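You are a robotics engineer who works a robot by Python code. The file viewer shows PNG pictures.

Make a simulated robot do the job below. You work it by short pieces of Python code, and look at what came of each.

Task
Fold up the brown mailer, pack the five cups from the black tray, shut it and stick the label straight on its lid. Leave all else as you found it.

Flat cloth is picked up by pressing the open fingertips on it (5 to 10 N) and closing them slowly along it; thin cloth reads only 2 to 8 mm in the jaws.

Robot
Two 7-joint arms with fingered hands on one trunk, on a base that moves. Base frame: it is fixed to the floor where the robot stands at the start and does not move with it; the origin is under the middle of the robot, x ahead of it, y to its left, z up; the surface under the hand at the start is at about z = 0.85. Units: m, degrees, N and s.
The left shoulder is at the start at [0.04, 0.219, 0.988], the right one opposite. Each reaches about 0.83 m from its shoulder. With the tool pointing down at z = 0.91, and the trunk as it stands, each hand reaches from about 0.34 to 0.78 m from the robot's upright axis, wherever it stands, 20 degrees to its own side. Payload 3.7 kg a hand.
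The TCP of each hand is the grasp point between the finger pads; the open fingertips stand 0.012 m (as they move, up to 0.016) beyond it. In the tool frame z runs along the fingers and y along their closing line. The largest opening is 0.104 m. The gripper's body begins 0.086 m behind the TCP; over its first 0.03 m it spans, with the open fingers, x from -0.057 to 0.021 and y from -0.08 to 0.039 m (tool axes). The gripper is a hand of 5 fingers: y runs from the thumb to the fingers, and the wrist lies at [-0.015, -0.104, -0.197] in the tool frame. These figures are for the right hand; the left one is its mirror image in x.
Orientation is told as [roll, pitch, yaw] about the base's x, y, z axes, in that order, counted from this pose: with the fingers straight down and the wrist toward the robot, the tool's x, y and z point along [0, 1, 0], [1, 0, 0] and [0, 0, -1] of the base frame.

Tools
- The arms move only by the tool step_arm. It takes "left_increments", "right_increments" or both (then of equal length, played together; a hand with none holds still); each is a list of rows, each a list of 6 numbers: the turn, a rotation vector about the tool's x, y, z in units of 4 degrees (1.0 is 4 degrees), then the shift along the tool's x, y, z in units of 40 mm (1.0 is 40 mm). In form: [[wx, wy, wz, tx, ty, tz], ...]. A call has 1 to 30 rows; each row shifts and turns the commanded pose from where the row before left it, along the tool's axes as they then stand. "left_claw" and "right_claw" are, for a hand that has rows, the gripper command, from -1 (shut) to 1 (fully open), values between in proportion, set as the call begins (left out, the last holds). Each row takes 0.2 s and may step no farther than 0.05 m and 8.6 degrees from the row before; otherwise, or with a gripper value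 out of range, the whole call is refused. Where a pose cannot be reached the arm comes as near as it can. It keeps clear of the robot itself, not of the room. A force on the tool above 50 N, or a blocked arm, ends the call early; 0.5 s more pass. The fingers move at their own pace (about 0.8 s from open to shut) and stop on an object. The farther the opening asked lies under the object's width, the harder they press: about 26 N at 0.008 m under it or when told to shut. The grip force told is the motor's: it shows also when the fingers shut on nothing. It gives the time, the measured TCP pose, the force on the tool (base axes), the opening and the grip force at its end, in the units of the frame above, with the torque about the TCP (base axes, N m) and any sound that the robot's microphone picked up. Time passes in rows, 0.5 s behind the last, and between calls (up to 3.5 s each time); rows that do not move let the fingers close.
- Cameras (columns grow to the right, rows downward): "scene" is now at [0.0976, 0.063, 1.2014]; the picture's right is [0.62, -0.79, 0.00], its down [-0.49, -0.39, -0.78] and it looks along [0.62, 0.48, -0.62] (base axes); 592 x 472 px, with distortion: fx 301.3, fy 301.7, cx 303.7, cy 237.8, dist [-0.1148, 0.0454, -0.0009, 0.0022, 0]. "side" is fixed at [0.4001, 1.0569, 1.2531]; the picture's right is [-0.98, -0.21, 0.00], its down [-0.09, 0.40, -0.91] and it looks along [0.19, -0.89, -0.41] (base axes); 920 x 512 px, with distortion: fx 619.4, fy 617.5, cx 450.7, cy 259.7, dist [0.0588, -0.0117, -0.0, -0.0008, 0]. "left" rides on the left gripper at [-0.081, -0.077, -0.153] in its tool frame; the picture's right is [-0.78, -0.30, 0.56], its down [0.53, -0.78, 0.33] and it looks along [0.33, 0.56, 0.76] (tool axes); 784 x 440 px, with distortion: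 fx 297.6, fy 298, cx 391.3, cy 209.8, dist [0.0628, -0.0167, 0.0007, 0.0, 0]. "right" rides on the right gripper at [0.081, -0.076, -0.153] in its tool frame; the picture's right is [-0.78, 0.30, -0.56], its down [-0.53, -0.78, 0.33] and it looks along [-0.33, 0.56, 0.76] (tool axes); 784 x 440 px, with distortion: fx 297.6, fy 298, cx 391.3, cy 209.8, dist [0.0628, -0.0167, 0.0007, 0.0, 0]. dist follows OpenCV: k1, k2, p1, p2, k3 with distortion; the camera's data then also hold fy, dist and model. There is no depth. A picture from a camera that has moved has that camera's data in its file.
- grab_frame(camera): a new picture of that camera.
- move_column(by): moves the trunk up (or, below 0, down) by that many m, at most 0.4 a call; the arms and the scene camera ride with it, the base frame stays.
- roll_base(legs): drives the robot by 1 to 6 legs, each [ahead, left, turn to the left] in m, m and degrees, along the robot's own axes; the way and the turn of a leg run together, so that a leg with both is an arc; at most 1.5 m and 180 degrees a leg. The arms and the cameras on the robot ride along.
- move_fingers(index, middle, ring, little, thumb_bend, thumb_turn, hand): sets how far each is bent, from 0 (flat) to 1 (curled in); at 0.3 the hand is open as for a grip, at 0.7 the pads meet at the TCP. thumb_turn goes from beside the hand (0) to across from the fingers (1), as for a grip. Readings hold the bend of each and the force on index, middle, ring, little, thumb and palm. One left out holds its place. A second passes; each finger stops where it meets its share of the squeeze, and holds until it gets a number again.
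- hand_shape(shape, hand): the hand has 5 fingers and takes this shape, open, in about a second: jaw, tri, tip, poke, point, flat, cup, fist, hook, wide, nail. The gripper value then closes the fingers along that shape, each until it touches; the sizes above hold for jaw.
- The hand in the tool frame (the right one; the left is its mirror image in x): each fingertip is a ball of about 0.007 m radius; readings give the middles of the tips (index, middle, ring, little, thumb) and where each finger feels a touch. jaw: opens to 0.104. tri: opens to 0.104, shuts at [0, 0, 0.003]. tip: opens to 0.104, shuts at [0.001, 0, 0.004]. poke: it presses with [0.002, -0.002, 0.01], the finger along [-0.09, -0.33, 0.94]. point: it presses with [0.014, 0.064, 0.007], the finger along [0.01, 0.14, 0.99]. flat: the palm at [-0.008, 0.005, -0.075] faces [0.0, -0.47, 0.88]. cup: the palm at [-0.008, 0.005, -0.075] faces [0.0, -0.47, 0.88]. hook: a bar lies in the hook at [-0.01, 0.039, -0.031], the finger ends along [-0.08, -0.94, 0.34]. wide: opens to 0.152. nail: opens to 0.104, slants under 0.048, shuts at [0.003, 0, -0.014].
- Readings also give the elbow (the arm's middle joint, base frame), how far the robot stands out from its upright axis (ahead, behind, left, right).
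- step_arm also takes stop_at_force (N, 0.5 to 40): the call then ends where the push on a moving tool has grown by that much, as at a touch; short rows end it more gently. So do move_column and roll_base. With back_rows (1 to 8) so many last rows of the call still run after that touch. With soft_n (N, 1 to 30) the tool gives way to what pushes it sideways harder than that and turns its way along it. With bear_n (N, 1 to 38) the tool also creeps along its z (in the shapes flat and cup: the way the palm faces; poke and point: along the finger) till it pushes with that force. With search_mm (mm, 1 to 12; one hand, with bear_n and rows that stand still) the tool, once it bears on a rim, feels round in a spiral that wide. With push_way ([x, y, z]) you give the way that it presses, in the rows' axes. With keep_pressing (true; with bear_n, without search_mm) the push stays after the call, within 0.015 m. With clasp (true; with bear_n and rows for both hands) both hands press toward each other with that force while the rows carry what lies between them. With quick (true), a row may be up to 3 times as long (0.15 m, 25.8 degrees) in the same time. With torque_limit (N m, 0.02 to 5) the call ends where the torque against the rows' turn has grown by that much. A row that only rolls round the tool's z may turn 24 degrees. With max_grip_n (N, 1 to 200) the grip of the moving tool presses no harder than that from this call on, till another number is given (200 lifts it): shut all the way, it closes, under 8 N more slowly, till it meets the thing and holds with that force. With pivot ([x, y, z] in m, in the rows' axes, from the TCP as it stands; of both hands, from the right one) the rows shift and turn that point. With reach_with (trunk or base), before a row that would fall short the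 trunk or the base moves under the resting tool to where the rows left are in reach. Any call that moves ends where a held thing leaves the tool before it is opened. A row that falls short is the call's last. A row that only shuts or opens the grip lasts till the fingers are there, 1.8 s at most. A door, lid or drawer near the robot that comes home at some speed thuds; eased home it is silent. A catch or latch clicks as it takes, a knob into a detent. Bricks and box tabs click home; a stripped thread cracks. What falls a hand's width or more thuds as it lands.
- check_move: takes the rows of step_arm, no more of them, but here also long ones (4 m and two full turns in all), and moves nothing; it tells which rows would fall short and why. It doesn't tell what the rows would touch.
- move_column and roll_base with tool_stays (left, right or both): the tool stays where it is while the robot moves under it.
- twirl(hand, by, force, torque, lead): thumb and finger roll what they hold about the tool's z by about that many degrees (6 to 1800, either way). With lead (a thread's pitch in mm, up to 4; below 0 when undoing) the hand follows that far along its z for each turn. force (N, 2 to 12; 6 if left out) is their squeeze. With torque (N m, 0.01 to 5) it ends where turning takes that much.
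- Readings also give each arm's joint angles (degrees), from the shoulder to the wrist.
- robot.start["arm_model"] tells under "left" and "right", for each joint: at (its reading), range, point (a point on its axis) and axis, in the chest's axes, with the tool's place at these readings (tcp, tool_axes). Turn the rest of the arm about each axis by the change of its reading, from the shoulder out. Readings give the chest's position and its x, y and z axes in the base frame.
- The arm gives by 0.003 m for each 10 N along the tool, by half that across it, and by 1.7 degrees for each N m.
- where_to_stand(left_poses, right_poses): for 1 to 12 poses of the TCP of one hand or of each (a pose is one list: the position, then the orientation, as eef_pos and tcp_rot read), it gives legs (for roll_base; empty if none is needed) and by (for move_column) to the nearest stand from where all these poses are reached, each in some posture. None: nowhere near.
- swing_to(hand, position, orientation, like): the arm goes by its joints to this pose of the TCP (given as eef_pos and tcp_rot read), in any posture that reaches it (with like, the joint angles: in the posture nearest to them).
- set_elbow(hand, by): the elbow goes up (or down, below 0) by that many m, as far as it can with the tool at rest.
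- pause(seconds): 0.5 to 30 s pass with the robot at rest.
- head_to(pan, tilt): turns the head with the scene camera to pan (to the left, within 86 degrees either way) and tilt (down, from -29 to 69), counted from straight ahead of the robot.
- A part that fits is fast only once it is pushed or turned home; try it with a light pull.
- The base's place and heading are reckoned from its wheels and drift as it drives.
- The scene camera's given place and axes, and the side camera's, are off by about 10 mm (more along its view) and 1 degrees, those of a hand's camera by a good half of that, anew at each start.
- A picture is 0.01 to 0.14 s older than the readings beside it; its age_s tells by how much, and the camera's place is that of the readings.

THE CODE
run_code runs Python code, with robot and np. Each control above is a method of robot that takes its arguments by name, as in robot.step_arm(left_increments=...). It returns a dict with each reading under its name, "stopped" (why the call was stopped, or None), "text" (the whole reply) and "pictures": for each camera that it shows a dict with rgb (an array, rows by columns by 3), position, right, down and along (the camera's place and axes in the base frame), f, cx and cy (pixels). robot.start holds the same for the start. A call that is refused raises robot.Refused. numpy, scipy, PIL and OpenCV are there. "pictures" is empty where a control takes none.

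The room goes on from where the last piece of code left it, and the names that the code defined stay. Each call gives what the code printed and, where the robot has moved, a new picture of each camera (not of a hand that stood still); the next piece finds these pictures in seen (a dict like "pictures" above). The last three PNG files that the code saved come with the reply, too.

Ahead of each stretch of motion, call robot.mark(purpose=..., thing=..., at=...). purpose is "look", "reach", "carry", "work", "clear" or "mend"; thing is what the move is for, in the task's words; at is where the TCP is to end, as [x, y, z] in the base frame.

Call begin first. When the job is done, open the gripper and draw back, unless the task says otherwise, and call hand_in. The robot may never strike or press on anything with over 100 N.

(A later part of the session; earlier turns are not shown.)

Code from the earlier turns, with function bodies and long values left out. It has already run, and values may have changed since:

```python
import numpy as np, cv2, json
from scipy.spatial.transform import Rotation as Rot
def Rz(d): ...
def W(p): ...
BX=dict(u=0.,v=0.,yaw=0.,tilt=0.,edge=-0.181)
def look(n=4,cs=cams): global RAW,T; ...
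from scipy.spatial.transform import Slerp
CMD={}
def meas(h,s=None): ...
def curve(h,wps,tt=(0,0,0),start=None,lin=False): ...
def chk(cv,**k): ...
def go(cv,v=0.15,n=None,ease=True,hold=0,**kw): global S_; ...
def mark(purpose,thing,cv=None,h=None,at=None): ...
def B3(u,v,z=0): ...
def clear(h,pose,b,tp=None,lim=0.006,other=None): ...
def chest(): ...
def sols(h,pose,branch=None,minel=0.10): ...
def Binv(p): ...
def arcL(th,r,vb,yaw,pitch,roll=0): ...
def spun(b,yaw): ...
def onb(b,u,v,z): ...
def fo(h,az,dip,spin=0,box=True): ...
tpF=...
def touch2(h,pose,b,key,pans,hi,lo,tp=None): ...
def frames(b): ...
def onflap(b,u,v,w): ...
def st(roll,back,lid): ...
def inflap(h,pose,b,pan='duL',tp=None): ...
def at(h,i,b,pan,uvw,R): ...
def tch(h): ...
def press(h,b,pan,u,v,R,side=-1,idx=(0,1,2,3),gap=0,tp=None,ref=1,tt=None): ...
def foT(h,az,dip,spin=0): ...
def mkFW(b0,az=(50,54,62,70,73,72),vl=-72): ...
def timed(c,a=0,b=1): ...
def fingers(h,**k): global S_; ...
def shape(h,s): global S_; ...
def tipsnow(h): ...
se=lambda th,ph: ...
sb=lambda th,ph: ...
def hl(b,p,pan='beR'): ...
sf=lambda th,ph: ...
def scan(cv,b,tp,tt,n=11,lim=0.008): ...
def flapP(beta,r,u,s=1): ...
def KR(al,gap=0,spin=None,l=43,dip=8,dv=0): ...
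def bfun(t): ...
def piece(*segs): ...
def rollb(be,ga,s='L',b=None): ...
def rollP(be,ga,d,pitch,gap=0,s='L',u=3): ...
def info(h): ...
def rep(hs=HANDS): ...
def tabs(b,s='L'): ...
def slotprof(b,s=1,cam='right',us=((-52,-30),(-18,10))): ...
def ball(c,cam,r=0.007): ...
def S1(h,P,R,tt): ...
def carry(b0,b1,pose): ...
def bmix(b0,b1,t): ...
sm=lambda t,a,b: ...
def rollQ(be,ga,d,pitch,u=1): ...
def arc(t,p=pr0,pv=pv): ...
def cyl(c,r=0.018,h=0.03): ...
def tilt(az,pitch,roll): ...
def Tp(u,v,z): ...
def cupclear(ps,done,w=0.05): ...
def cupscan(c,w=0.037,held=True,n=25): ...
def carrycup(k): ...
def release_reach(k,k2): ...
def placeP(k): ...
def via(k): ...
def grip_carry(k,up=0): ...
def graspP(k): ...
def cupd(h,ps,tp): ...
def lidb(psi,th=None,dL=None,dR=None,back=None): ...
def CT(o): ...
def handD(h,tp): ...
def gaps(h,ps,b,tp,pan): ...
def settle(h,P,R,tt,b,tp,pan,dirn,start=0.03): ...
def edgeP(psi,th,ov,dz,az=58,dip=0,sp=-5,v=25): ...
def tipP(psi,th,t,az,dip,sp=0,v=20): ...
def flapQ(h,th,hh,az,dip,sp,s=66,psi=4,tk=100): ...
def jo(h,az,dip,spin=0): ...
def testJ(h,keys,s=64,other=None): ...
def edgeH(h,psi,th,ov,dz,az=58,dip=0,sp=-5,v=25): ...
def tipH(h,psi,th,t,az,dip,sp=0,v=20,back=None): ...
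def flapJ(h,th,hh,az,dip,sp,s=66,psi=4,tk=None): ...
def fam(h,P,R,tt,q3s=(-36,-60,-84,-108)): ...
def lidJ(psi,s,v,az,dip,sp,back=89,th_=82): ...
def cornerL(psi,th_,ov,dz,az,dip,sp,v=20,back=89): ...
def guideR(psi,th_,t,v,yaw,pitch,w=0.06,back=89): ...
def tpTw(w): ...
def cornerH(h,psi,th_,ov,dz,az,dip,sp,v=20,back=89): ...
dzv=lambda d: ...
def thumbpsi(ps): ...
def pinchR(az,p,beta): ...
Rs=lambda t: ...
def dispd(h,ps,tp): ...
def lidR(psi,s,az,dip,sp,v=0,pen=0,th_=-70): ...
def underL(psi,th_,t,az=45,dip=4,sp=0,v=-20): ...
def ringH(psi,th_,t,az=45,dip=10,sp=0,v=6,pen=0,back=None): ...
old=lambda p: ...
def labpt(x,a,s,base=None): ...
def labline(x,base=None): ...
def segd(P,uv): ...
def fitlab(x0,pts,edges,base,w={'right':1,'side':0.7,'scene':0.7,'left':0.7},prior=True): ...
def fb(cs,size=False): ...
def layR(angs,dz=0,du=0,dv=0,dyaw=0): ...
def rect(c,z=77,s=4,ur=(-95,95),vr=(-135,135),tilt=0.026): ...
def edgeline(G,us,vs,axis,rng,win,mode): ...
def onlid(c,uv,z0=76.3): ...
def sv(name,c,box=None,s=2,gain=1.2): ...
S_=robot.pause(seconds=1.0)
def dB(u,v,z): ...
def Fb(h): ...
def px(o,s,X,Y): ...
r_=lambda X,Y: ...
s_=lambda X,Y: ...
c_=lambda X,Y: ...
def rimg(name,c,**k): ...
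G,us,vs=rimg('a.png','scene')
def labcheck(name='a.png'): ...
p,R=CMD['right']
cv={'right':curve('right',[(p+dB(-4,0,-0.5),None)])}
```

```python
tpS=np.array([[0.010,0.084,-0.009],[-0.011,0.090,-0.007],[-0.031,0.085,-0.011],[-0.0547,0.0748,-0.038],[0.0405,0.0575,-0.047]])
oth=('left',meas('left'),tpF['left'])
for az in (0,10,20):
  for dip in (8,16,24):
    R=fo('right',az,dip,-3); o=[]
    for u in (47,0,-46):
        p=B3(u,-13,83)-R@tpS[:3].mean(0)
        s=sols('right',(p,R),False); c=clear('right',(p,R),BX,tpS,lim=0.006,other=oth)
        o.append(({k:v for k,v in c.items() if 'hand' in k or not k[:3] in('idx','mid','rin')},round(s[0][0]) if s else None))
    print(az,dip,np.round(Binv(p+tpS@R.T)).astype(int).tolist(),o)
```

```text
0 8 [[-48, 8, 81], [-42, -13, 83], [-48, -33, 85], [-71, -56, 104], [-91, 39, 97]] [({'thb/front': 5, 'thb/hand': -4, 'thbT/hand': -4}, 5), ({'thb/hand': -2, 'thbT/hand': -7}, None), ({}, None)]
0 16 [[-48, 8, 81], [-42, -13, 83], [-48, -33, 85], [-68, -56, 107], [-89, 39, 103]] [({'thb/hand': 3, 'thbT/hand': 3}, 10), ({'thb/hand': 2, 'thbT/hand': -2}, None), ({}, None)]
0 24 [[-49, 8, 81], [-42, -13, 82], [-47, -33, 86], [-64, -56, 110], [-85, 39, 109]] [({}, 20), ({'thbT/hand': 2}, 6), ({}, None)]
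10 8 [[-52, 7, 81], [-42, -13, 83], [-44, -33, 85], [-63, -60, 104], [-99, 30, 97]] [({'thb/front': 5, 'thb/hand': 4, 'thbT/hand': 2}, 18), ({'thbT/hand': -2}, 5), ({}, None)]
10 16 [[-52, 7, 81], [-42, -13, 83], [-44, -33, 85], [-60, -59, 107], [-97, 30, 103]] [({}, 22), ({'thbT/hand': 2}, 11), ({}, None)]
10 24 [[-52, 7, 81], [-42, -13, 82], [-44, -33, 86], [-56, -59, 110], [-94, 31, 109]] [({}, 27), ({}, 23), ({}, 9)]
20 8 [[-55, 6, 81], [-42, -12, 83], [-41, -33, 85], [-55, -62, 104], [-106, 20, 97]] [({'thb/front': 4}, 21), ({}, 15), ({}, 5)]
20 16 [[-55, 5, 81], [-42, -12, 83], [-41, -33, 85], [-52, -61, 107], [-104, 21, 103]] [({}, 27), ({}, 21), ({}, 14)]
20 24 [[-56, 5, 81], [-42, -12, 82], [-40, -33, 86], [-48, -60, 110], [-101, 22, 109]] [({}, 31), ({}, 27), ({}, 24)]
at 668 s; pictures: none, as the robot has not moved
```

```python
p,R=CMD['right']; RS=fo('right',16,25,0); TM=tpS[:3].mean(0)
ph=B3(16,-13,150)-RS@TM
print(np.round(Binv(p)),np.round(Binv(ph)),np.degrees(Rot.from_matrix(RS@R.T).magnitude()))
sl=Slerp([0,1],Rot.from_matrix([R,RS]))
cv={'right':curve('right',[(p+dB(-13,0,0.5),R),(p+dB(-22,-3,8),sl(0.15).as_matrix()),(ph,RS)])}
scan(cv,BX,{'right':np.array(S_['right_fingertips']),'left':tpF['left']},{'right':np.array([0.0004,-0.0198,0.0031])},n=13,lim=0.012)
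chk(cv,v=0.1)
print(clear('right',(ph,RS),BX,tpS,lim=0.03,other=oth))
```

```text
[-50. -18. 107.] [-65. -25. 119.] 54.101937205937105
0.00 r [-57, -16, 88] {'thb/front': 0, 'thbT/front': 0, 'thb/lid': 3, 'thbT/lid': 3, 'thb/tuck': 3, 'thbT/tuck': 3} 19
0.08 r [-73, -17, 90] {'thb/front': 8, 'thbT/front': 4, 'thb/lid': 11, 'thbT/lid': 7, 'thb/tuck': 11, 'thbT/tuck': 7} 17
0.17 r [-80, -19, 95] {'thbT/front': 11} 18
0.25 r [-81, -21, 98] {} 15
0.33 r [-83, -21, 99] {} 16
0.42 r [-84, -22, 101] {} 12
0.50 r [-84, -23, 102] {} 12
0.58 r [-85, -24, 104] {} 16
0.67 r [-85, -25, 105] {} 21
0.75 r [-85, -26, 107] {} 22
0.83 r [-85, -27, 108] {} 26
0.92 r [-84, -28, 109] {} 27
1.00 r [-83, -30, 111] {} 29
rows 12 every row is in reach
right fingertips at the last pose, as now bent (base frame): [[0.401, 0.315, 0.969], [0.4, 0.297, 0.969], [0.361, 0.283, 1.019], [0.356, 0.272, 1.026], [0.366, 0.308, 0.96]]
{}
at 668 s; pictures: scene, side
```

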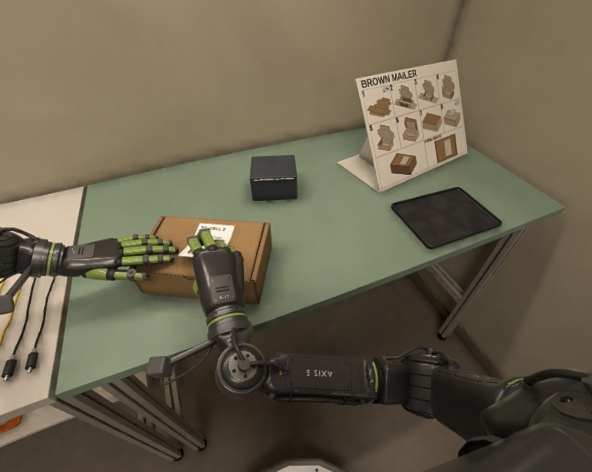

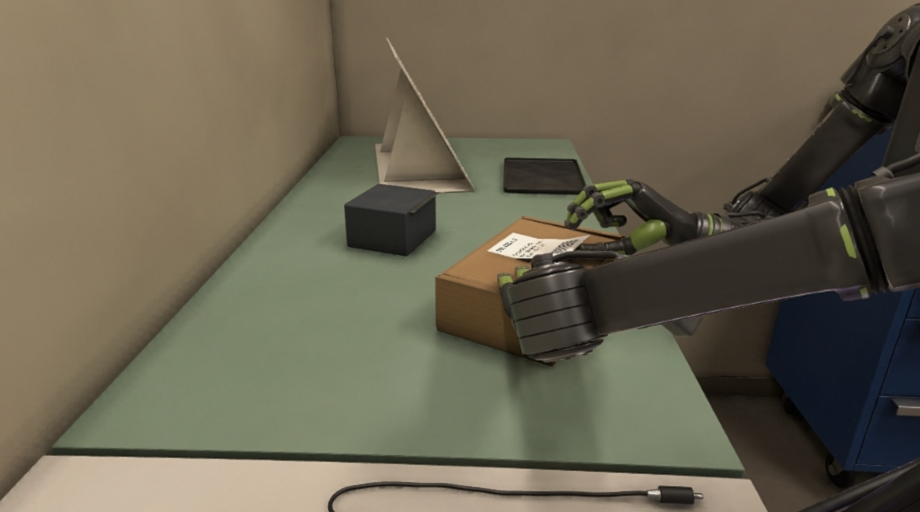

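```python
cv={'right':curve('right',[(p+dB(-13,0,1.5),R),(p+dB(-22,-3,8),sl(0.15).as_matrix()),(ph,RS)])}
mark('clear','label',cv)
go(cv,n=13)
print(Fb('right'),Fb('left'))
look(4); labcheck()
sv('b.png','right',(200,150,600,440),3,1.3); sv('c.png','side',(430,170,670,330),5,1.1)
```

```text
t 671.1 stopped: None {}
  left tcp [-25.4 111.7  21.9] err [ 1.5 -1.3  6.6] 2.6deg F [ 0.6 -0.8 11.6] ff [0.1, 8.0, 3.8, 0.1, 0.0, 0.0] open 0.0 q [91, 32, -123, 57, -4, 62, 76] elb z 0.29
  right tcp [-84.1 -22.2 120.2] err [0.2 1.9 1.2] 0.3deg F [ 0.2 -0.2  0.4] ff [0.0, 0.0, 0.1, 0.1, 0.1, 0.1] open 0.0221 q [45, -2, -49, 110, -14, -115, 52] elb z 0.09
[ 0.3 -0.1  0.4] [ 0.9 -0.4 11.6]
side: label far (np.float64(56.9), np.float64(-0.2)) lid back (np.float64(72.2), np.float64(0.07))
scene: label far (np.float64(59.6), np.float64(-1.87)) right (np.float64(-51.9), np.float64(0.87)) lid back (np.float64(73.8), np.float64(-0.26))
at 671 s; pictures: scene, right, side, a.png, b.png, c.png
```

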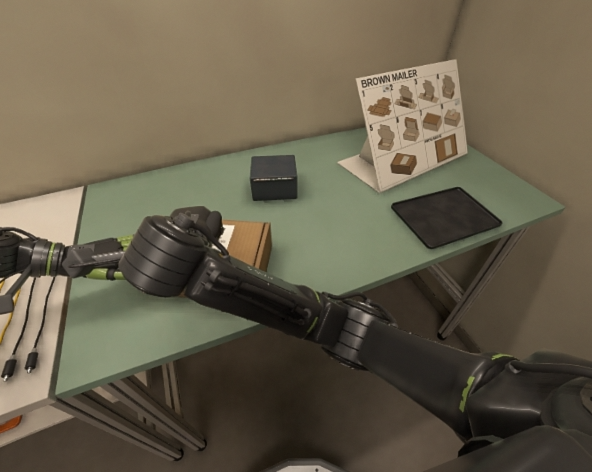

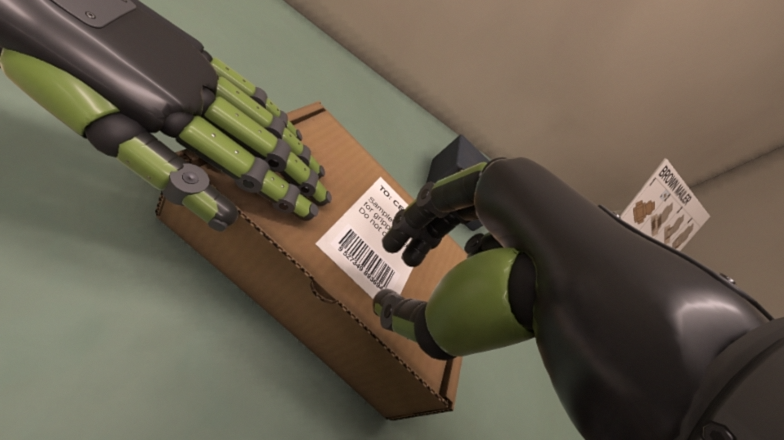

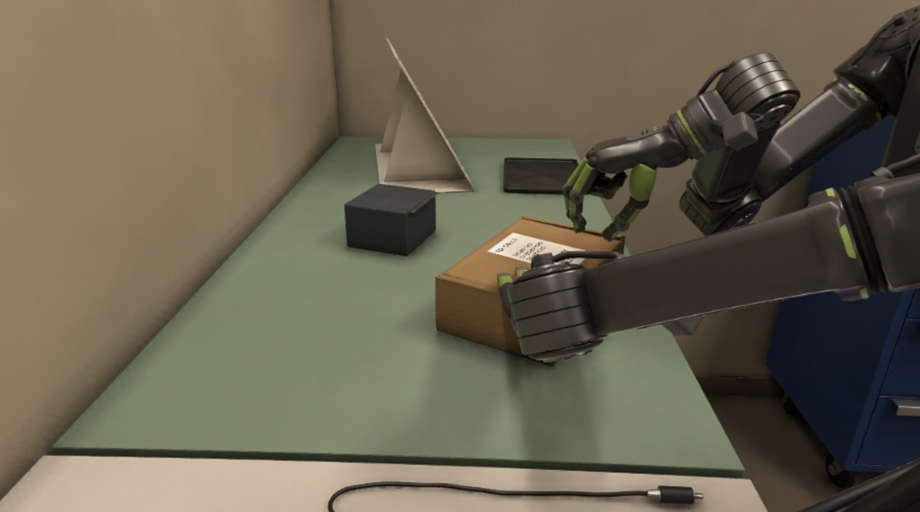

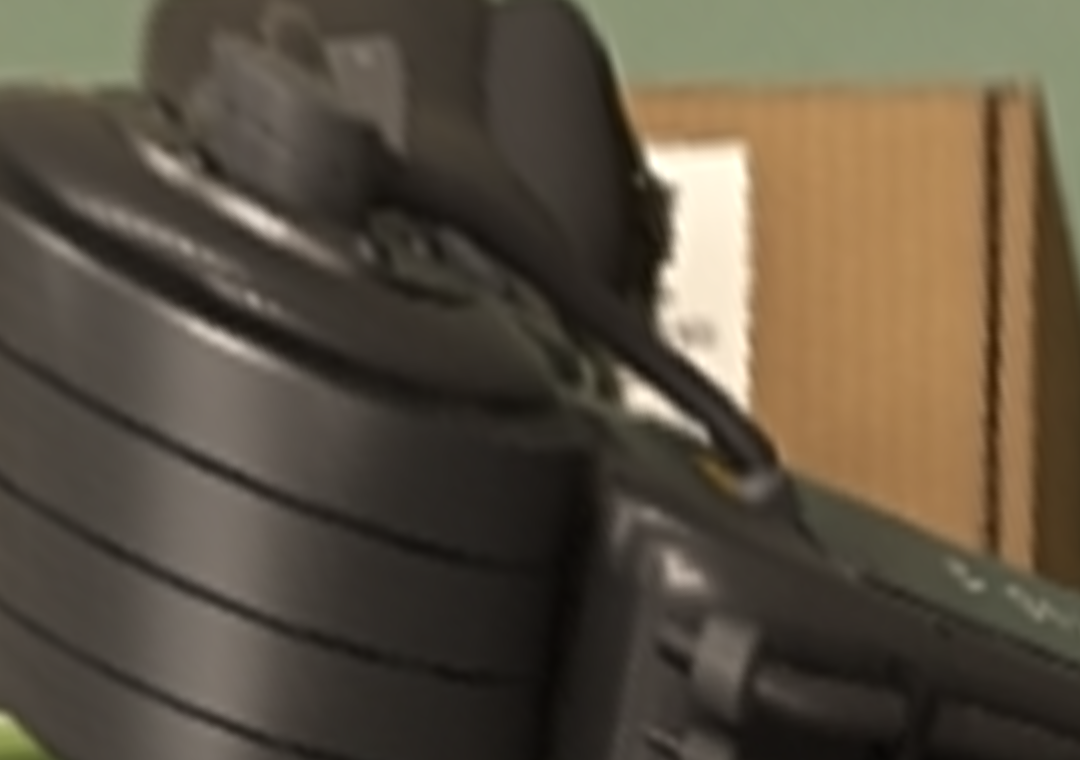

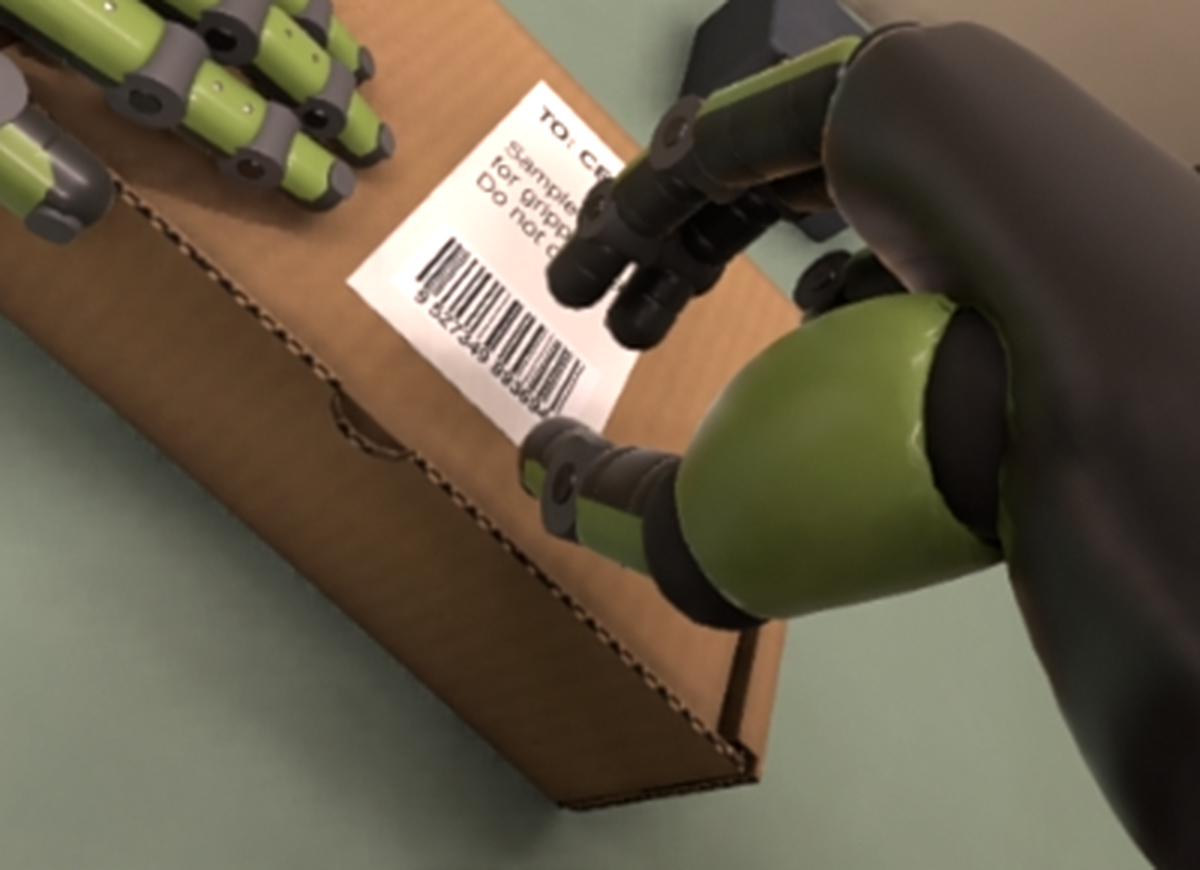

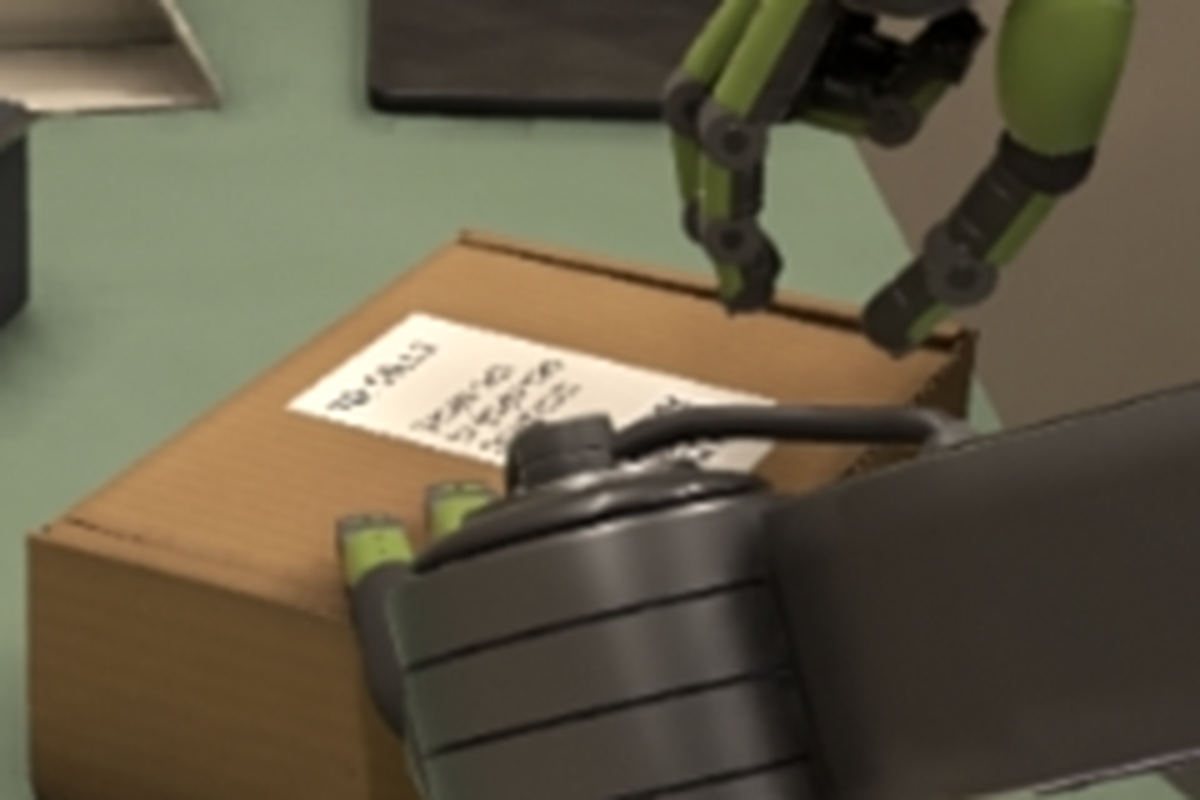

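```python
robot.mark(purpose='reach',thing='label',at=[round(float(x),4) for x in W(B3(46,-13,83)-RS@TM)])
S_=robot.move_fingers(hand='right',index=0.12,middle=0.11,ring=0.12,little=0.0,thumb_bend=0.32,thumb_turn=0.0); rep(); info('right')
look(3); sv('b.png','right',(200,100,600,400),3,1.2)
```

```text
t 672.5 stopped: None {}
  left tcp [-25.4 112.   21.7] err [ 1.5 -1.   6.4] 2.6deg F [-0.3 -0.5 10.6] ff [0.0, 7.5, 4.0, 0.0, 0.0, 0.0] open 0.0 q [91, 32, -123, 57, -4, 62, 76] elb z 0.29
  right tcp [-84.2 -22.  120.2] err [0.  2.1 1.2] 0.2deg F [-0.1 -0.5 -0.5] ff [0.1, 0.0, 0.0, 0.1, 0.0, 0.0] open 0.1278 q [45, -2, -49, 111, -14, -115, 52] elb z 0.09
[[0.0088, 0.0786, -0.0081], [-0.0107, 0.0809, -0.0014], [-0.0274, 0.0099, -0.0235], [-0.0386, 0.0057, -0.0329], [0.054, -0.0577, -0.0094]] [0.16, 0.17, 0.75, 0.77, 0.32, 0.62] grip 0.0
[[3.0, 5.0, 148.0], [12.0, -12.0, 142.0], [-55.0, -49.0, 145.0], [-58.0, -61.0, 153.0], [-137.0, 13.0, 115.0]] None {}
at 673 s; pictures: scene, right, side, b.png
```

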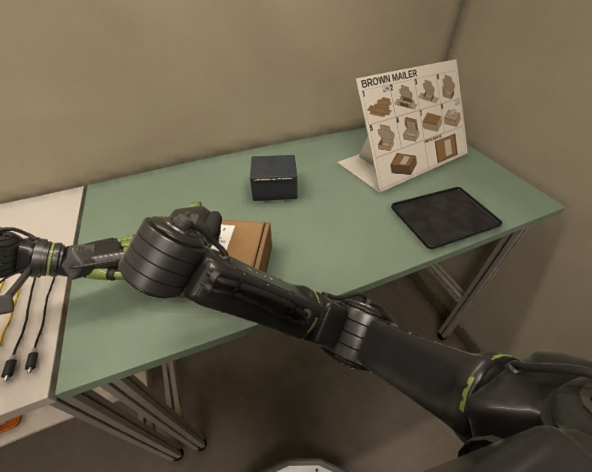

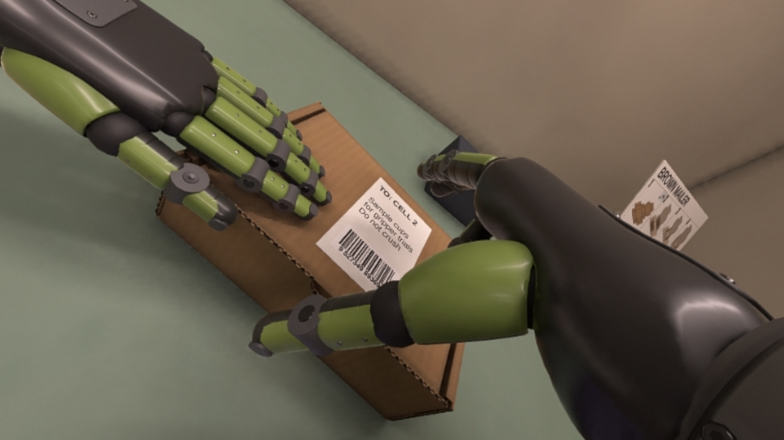

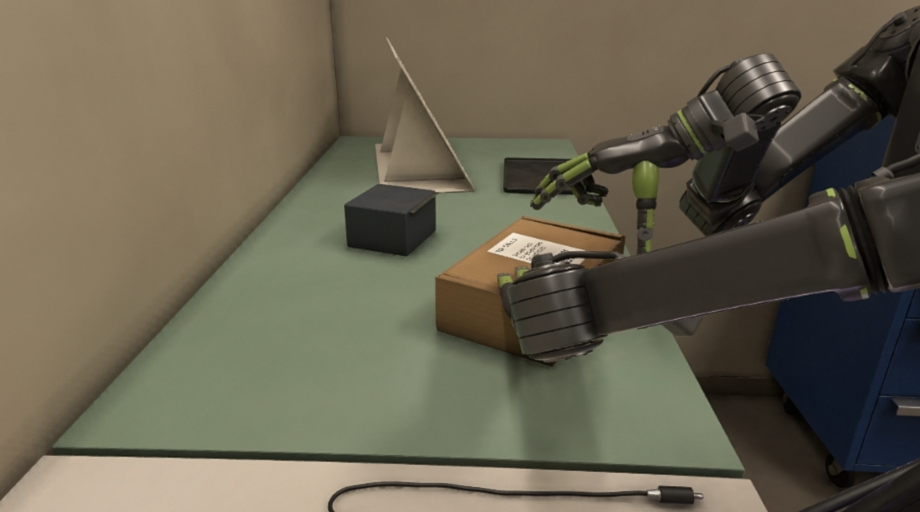

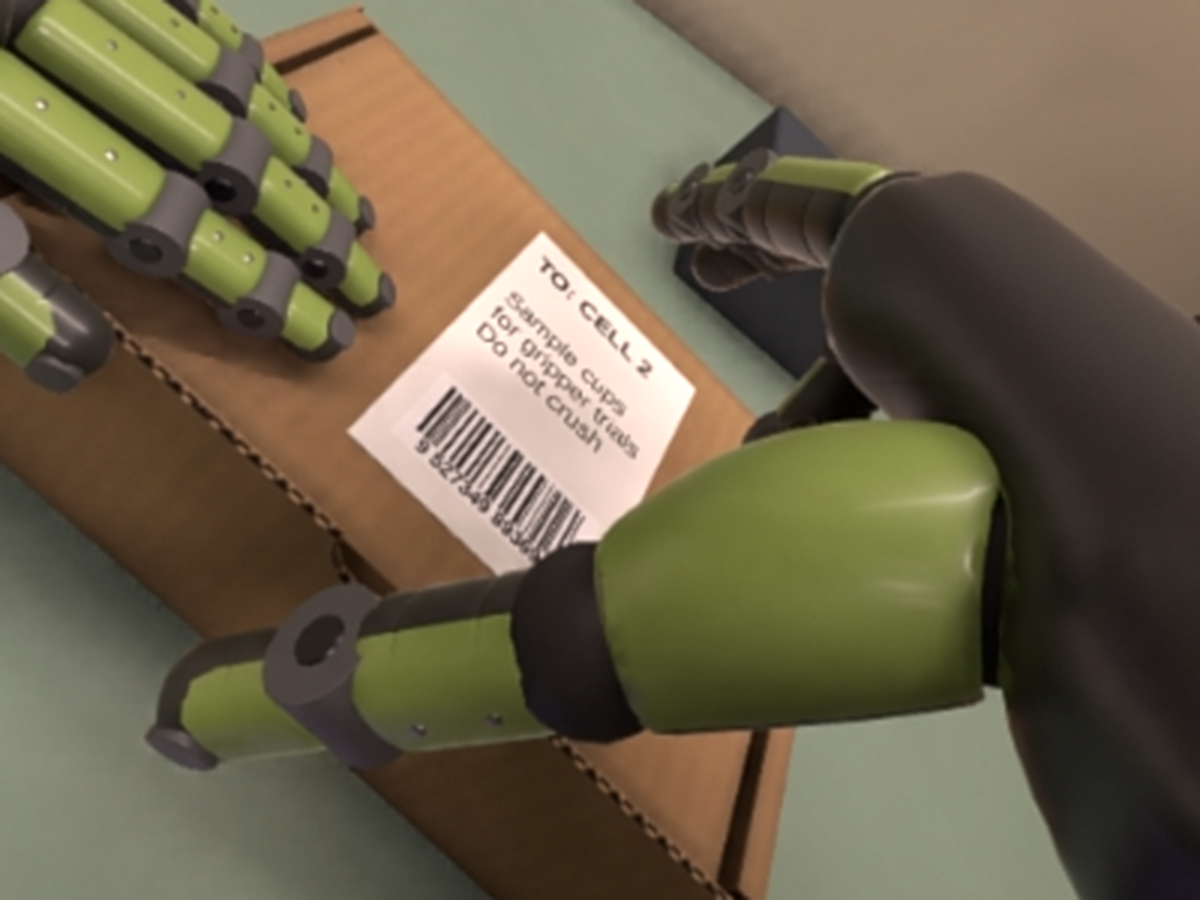

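```python
S_=robot.pause(seconds=1.0); rep(); info('right')
```

```text
t 673.5 stopped: None {}
  left tcp [-25.5 111.9  21.7] err [ 1.4 -1.   6.4] 2.6deg F [ 1.  -0.8 11.7] ff [0.0, 7.6, 4.0, 0.0, 0.1, 0.0] open 0.0 q [91, 32, -123, 57, -4, 62, 76] elb z 0.29
  right tcp [-84.2 -22.  120.2] err [0.  2.1 1.2] 0.2deg F [ 0.4 -0.4 -0.1] ff [0.0, 0.0, 0.0, 0.0, 0.1, 0.1] open 0.139 q [45, -2, -49, 111, -14, -115, 52] elb z 0.09
[[0.0091, 0.083, -0.0111], [-0.0105, 0.0914, -0.0073], [-0.0278, 0.0454, -0.0109], [-0.044, 0.039, -0.025], [0.0877, -0.0467, -0.0366]] [0.12, 0.11, 0.44, 0.5, 0.33, 0.34] grip 0.0
[[6.0, 7.0, 152.0], [20.0, -10.0, 151.0], [-19.0, -39.0, 142.0], [-24.0, -57.0, 154.0], [-142.0, 46.0, 144.0]] None {}
at 674 s; pictures: scene, right, side
```

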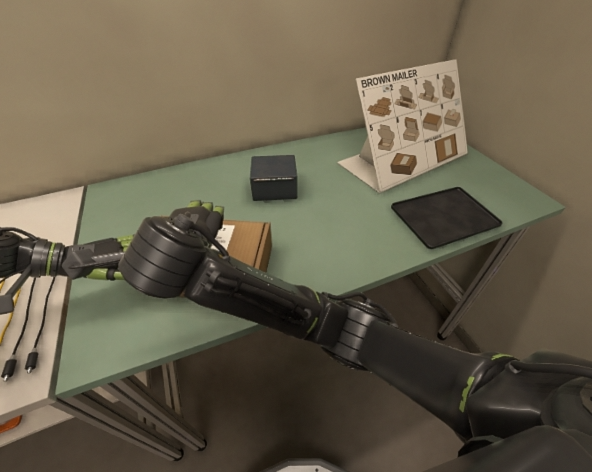

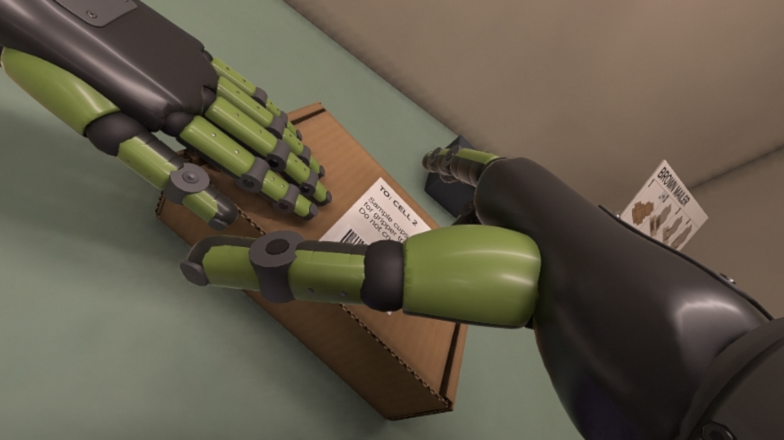

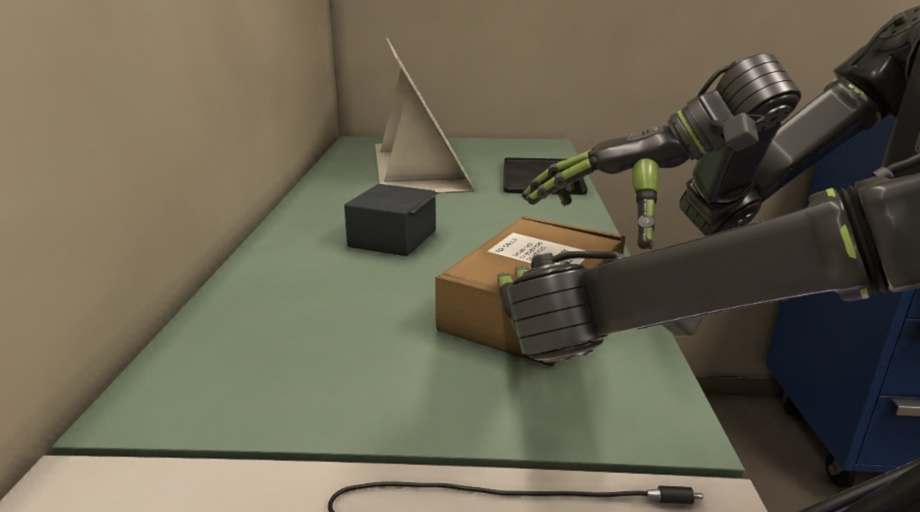

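```python
S_=robot.pause(seconds=1.3); rep(); info('right')
tpS=np.array(S_['right_fingertips']); oth=('left',meas('left'),tpF['left'])
for az,dip,sp in ((16,25,0),(20,25,0),(20,28,0)):
    R=fo('right',az,dip,sp); o=[]
    for u in (47,24,0,-24,-46):
        p=B3(u,-13,80)-R@tpS[:3].mean(0)
        c=clear('right',(p,R),BX,tpS,lim=0.012,other=oth)
        o.append({k:v for k,v in c.items() if 'hand' in k or not k[:3] in('idx','mid','rin')})
    print(az,dip,np.round(Binv(p+tpS@R.T),1).tolist(),o)
```

```text
t 674.8 stopped: None {}
  left tcp [-25.5 112.   21.7] err [ 1.4 -0.9  6.4] 2.6deg F [ 0.2 -1.3 11.5] ff [0.0, 7.7, 4.0, 0.0, 0.0, 0.0] open 0.0 q [91, 32, -123, 57, -4, 62, 76] elb z 0.29
  right tcp [-84.2 -22.  120.2] err [0.  2.1 1.2] 0.2deg F [ 0.2 -1.3  0. ] ff [0.0, 0.0, 0.1, 0.0, 0.0, 0.1] open 0.1467 q [45, -2, -49, 111, -14, -115, 52] elb z 0.09
[[0.0091, 0.083, -0.0111], [-0.0105, 0.0914, -0.0073], [-0.0286, 0.0648, -0.0058], [-0.0486, 0.0633, -0.0289], [0.1081, -0.0263, -0.0788]] [0.12, 0.11, 0.27, 0.21, 0.33, 0.02] grip 0.1
[[6.0, 7.0, 152.0], [20.0, -10.0, 151.0], [1.0, -34.0, 142.0], [-1.0, -55.0, 164.0], [-139.0, 68.0, 190.0]] None {}
16 25 [[-49.0, 6.0, 83.8], [-34.8, -10.3, 82.3], [-54.2, -34.7, 73.9], [-55.8, -56.0, 95.9], [-194.6, 67.2, 120.9]] [{'thbT/hand': 8}, {}, {}, {}, {}]
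20 25 [[-50.3, 5.8, 83.8], [-35.1, -9.5, 82.3], [-52.6, -35.2, 73.9], [-52.8, -56.5, 95.9], [-199.8, 56.7, 120.9]] [{}, {}, {}, {}, {}]
20 28 [[-50.1, 5.8, 83.6], [-35.0, -9.5, 81.7], [-52.9, -35.3, 74.7], [-52.0, -56.3, 97.0], [-197.7, 57.5, 127.1]] [{}, {}, {}, {}, {}]
at 675 s; pictures: scene, right, side
```

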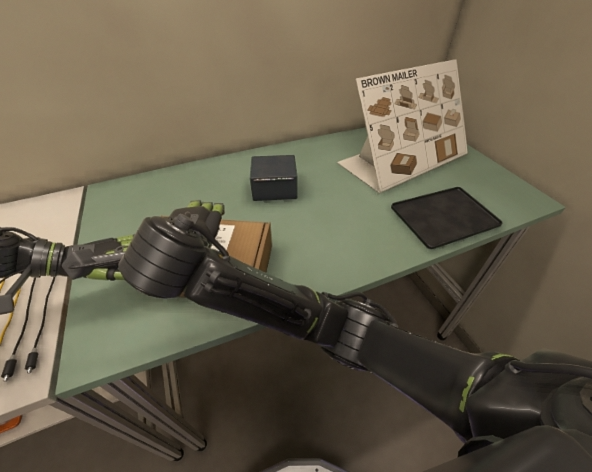

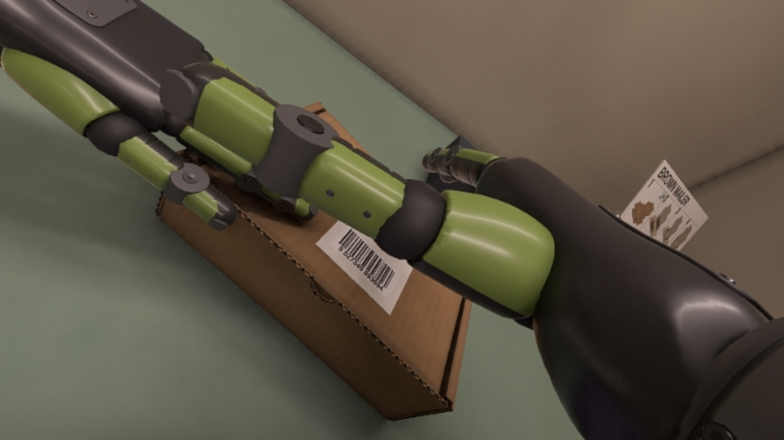

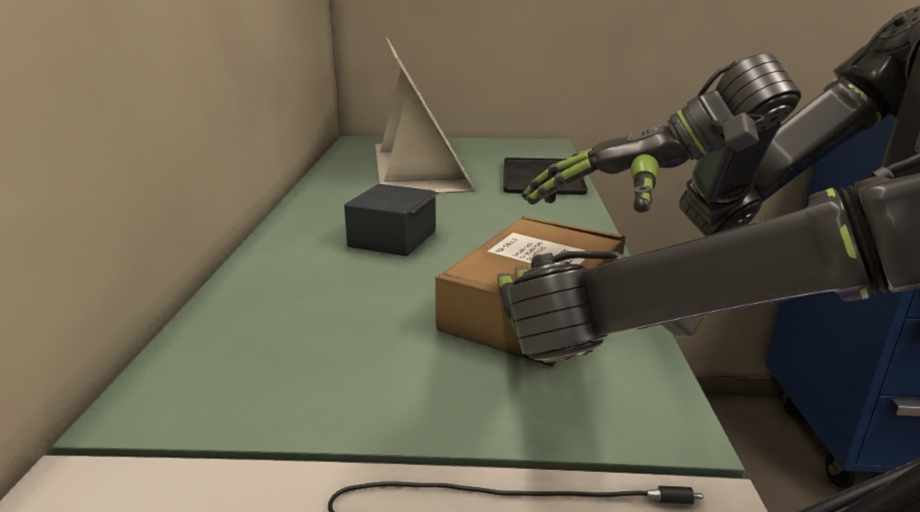

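```python
tpS[2]=[-0.0305,0.085,-0.0115]; tpS[3]=[-0.0547,0.0748,-0.038]; TM=tpS[:3].mean(0)
RS=fo('right',19,27,0)
print(np.round((tpS-TM)@RS.T@Rz(BX['yaw'])*1e3,1))
cv={'right':curve('right',[(B3(38,-13.5,124),RS),(B3(45,-13.5,98),RS)],tt=TM)}
scan(cv,BX,{'right':tpS,'left':tpF['left']},{'right':TM},n=5,lim=0.012)
mark('reach','label',cv)
go(cv,v=0.05,hold=1); info('right')
```

```text
[[  -9.9   17.5    0.3]
 [   5.1    1.9   -1.5]
 [   4.8  -19.4    1.2]
 [  -2.4  -47.4   24.7]
 [-157.2   71.5   41.7]]
0.00 r [16, -13, 151] {} 29
0.25 r [28, -13, 140] {} 31
0.50 r [36, -13, 127] {} 33
0.75 r [42, -14, 114] {} 33
1.00 r [45, -14, 98] {} 33
t 676.8 stopped: None {}
  left tcp [-25.6 112.3  21.4] err [ 1.3 -0.7  6.1] 2.6deg F [-0.9 -1.2 11.8] ff [0.0, 7.4, 3.8, 0.0, 0.0, 0.1] open 0.0 q [90, 32, -123, 57, -4, 62, 76] elb z 0.29
  right tcp [-61.8 -41.8  70.5] err [-0.7  0.2  1.7] 0.4deg F [-0.3 -0.4  0.2] ff [0.1, 0.0, 0.0, 0.0, 0.0, 0.0] open 0.1468 q [40, 3, -46, 108, -10, -104, 51] elb z 0.07
[[0.0091, 0.083, -0.0111], [-0.0105, 0.0914, -0.0073], [-0.0298, 0.0837, -0.0123], [-0.0529, 0.0763, -0.0355], [0.1081, -0.0263, -0.0788]] [0.12, 0.11, 0.12, 0.0, 0.33, 0.02] grip 0.1
[[35.0, 3.0, 100.0], [49.0, -12.0, 98.0], [47.0, -33.0, 102.0], [43.0, -59.0, 123.0], [-113.0, 58.0, 141.0]] None {}
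at 677 s; pictures: scene, right, side
```

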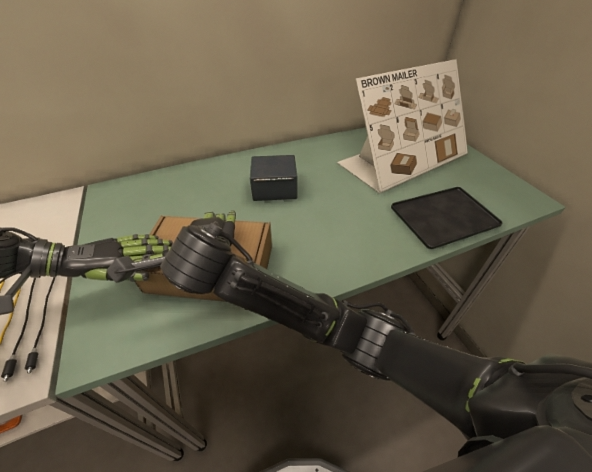

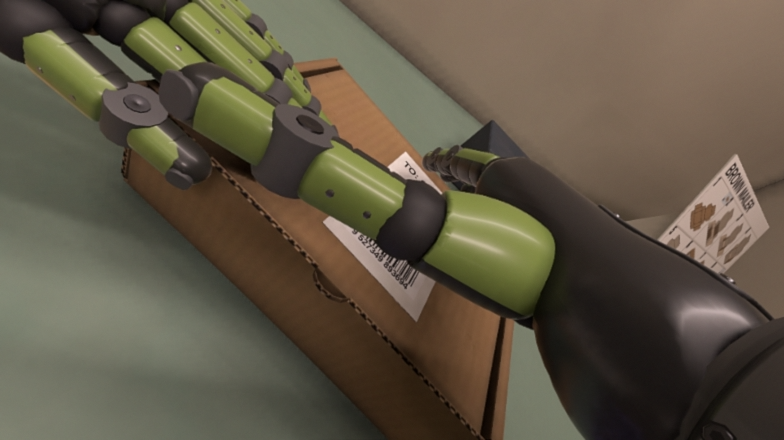

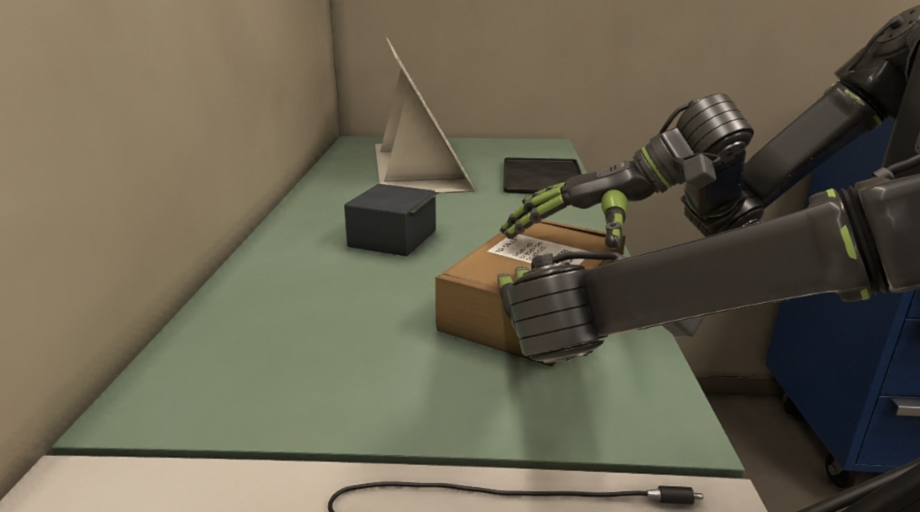

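```python
tpS=np.array(S_['right_fingertips']); TM=tpS[:3].mean(0)
RS=fo('right',18,26,3)
print(np.round((tpS-TM)@RS.T@Rz(BX['yaw'])*1e3,1))
cv={'right':curve('right',[(B3(48,-3,89),RS),(B3(48,-3,72),RS)],tt=TM)}
scan(cv,BX,{'right':tpS,'left':tpF['left']},{'right':TM},n=4,lim=0.012)
for u in (24,0,-24,-46):
    p=B3(u,-3,78)-RS@TM; print({k:v for k,v in clear('right',(p,RS),BX,tpS,lim=0.012,other=oth).items() if 'hand' in k})
```

```text
[[  -8.6   17.7    1. ]
 [   5.7    1.7   -1.6]
 [   2.9  -19.4    0.5]
 [  -2.4  -46.1   20.1]
 [-153.7   75.6   45. ]]
0.00 r [44, -13, 98] {} 33
0.33 r [48, -4, 92] {'idxT/lid': 10, 'midT/lid': 7, 'ringT/lid': 9} 33
0.67 r [48, -3, 83] {'midT/back': 12, 'idxT/lid': 1, 'midT/lid': -2, 'ringT/lid': 0} 33
1.00 r [48, -3, 72] {'midT/back': 11, 'idx/lid': 6, 'idxT/lid': -8, 'mid/lid': 3, 'midT/lid': -5, 'ring/lid': 5, 'ringT/lid': -7, 'litT/lid': 9, 'thb/hand': 12, 'thbT/hand': 5} 33
{}
{'idxT/hand': 11}
{'idxT/hand': 8}
{'idxT/hand': 6}
at 677 s; pictures: none, as the robot has not moved
```

```python
mark('work','label',cv)
go(cv,v=0.025,ease=False,stop_at_force=9); info('right'); print(Fb('right'),Fb('left'),np.round(Binv(CMD['right'][0]+CMD['right'][1]@TM),1))
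look(4); G=labcheck(); sv('c.png','side',(430,170,670,330),5,1.1)
import os; os.remove('a.png')
```

```text
extra {'stopped in row 7 (right hand)': "the force on the tool changed by as much as was asked; the commanded pose now lies on the row's line, as far along as the tool got"}
t 679.4 stopped: stopped in row 7 (right hand): the force on the tool changed by as much as was asked; the commanded pose now lies on the row's line, as far along as the tool got {}
  left tcp [-26.  109.6  26.2] err [ 0.9 -3.4 10.9] 3.6deg F [ 0.3 -2.3  5.8] ff [0.0, 4.1, 1.5, 0.0, 0.0, 0.1] open 0.0 q [90, 33, -122, 57, -4, 62, 76] elb z 0.29
  right tcp [-48.  -27.2  52.4] err [ 0.1 -0.1  1.1] 0.6deg F [ 1.9 -0.4  4.2] ff [0.0, 4.2, 0.3, 0.1, 0.0, 0.0] open 0.1468 q [38, 2, -48, 104, -15, -98, 56] elb z 0.06
[[0.0091, 0.083, -0.0111], [-0.011, 0.0899, -0.006], [-0.0302, 0.0831, -0.011], [-0.0529, 0.0763, -0.0355], [0.1081, -0.0263, -0.0788]] [0.12, 0.11, 0.13, 0.0, 0.33, 0.02] grip 1.9
[[40.0, 18.0, 87.0], [53.0, 1.0, 83.0], [51.0, -19.0, 84.0], [45.0, -46.0, 105.0], [-106.0, 76.0, 126.0]] [None, [-0.0117, 0.0882, -0.0008], None, None, None] {'stopped in row 7 (right hand)': "the force on the tool changed by as much as was asked; the commanded pose now lies on the row's line, as far along as the tool got"}
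[1.8 0.5 4.2] [ 1.3 -1.9  5.8] [48.8  0.4 83.6]
side: label far (np.float64(58.1), np.float64(-0.1)) lid back (np.float64(72.0), np.float64(-0.25))
scene: label far (np.float64(59.3), np.float64(6.84)) right (np.float64(-50.0), np.float64(-14.45)) lid back (np.float64(73.3), np.float64(-0.0))
at 679 s; pictures: scene, right, left, side, c.png
```

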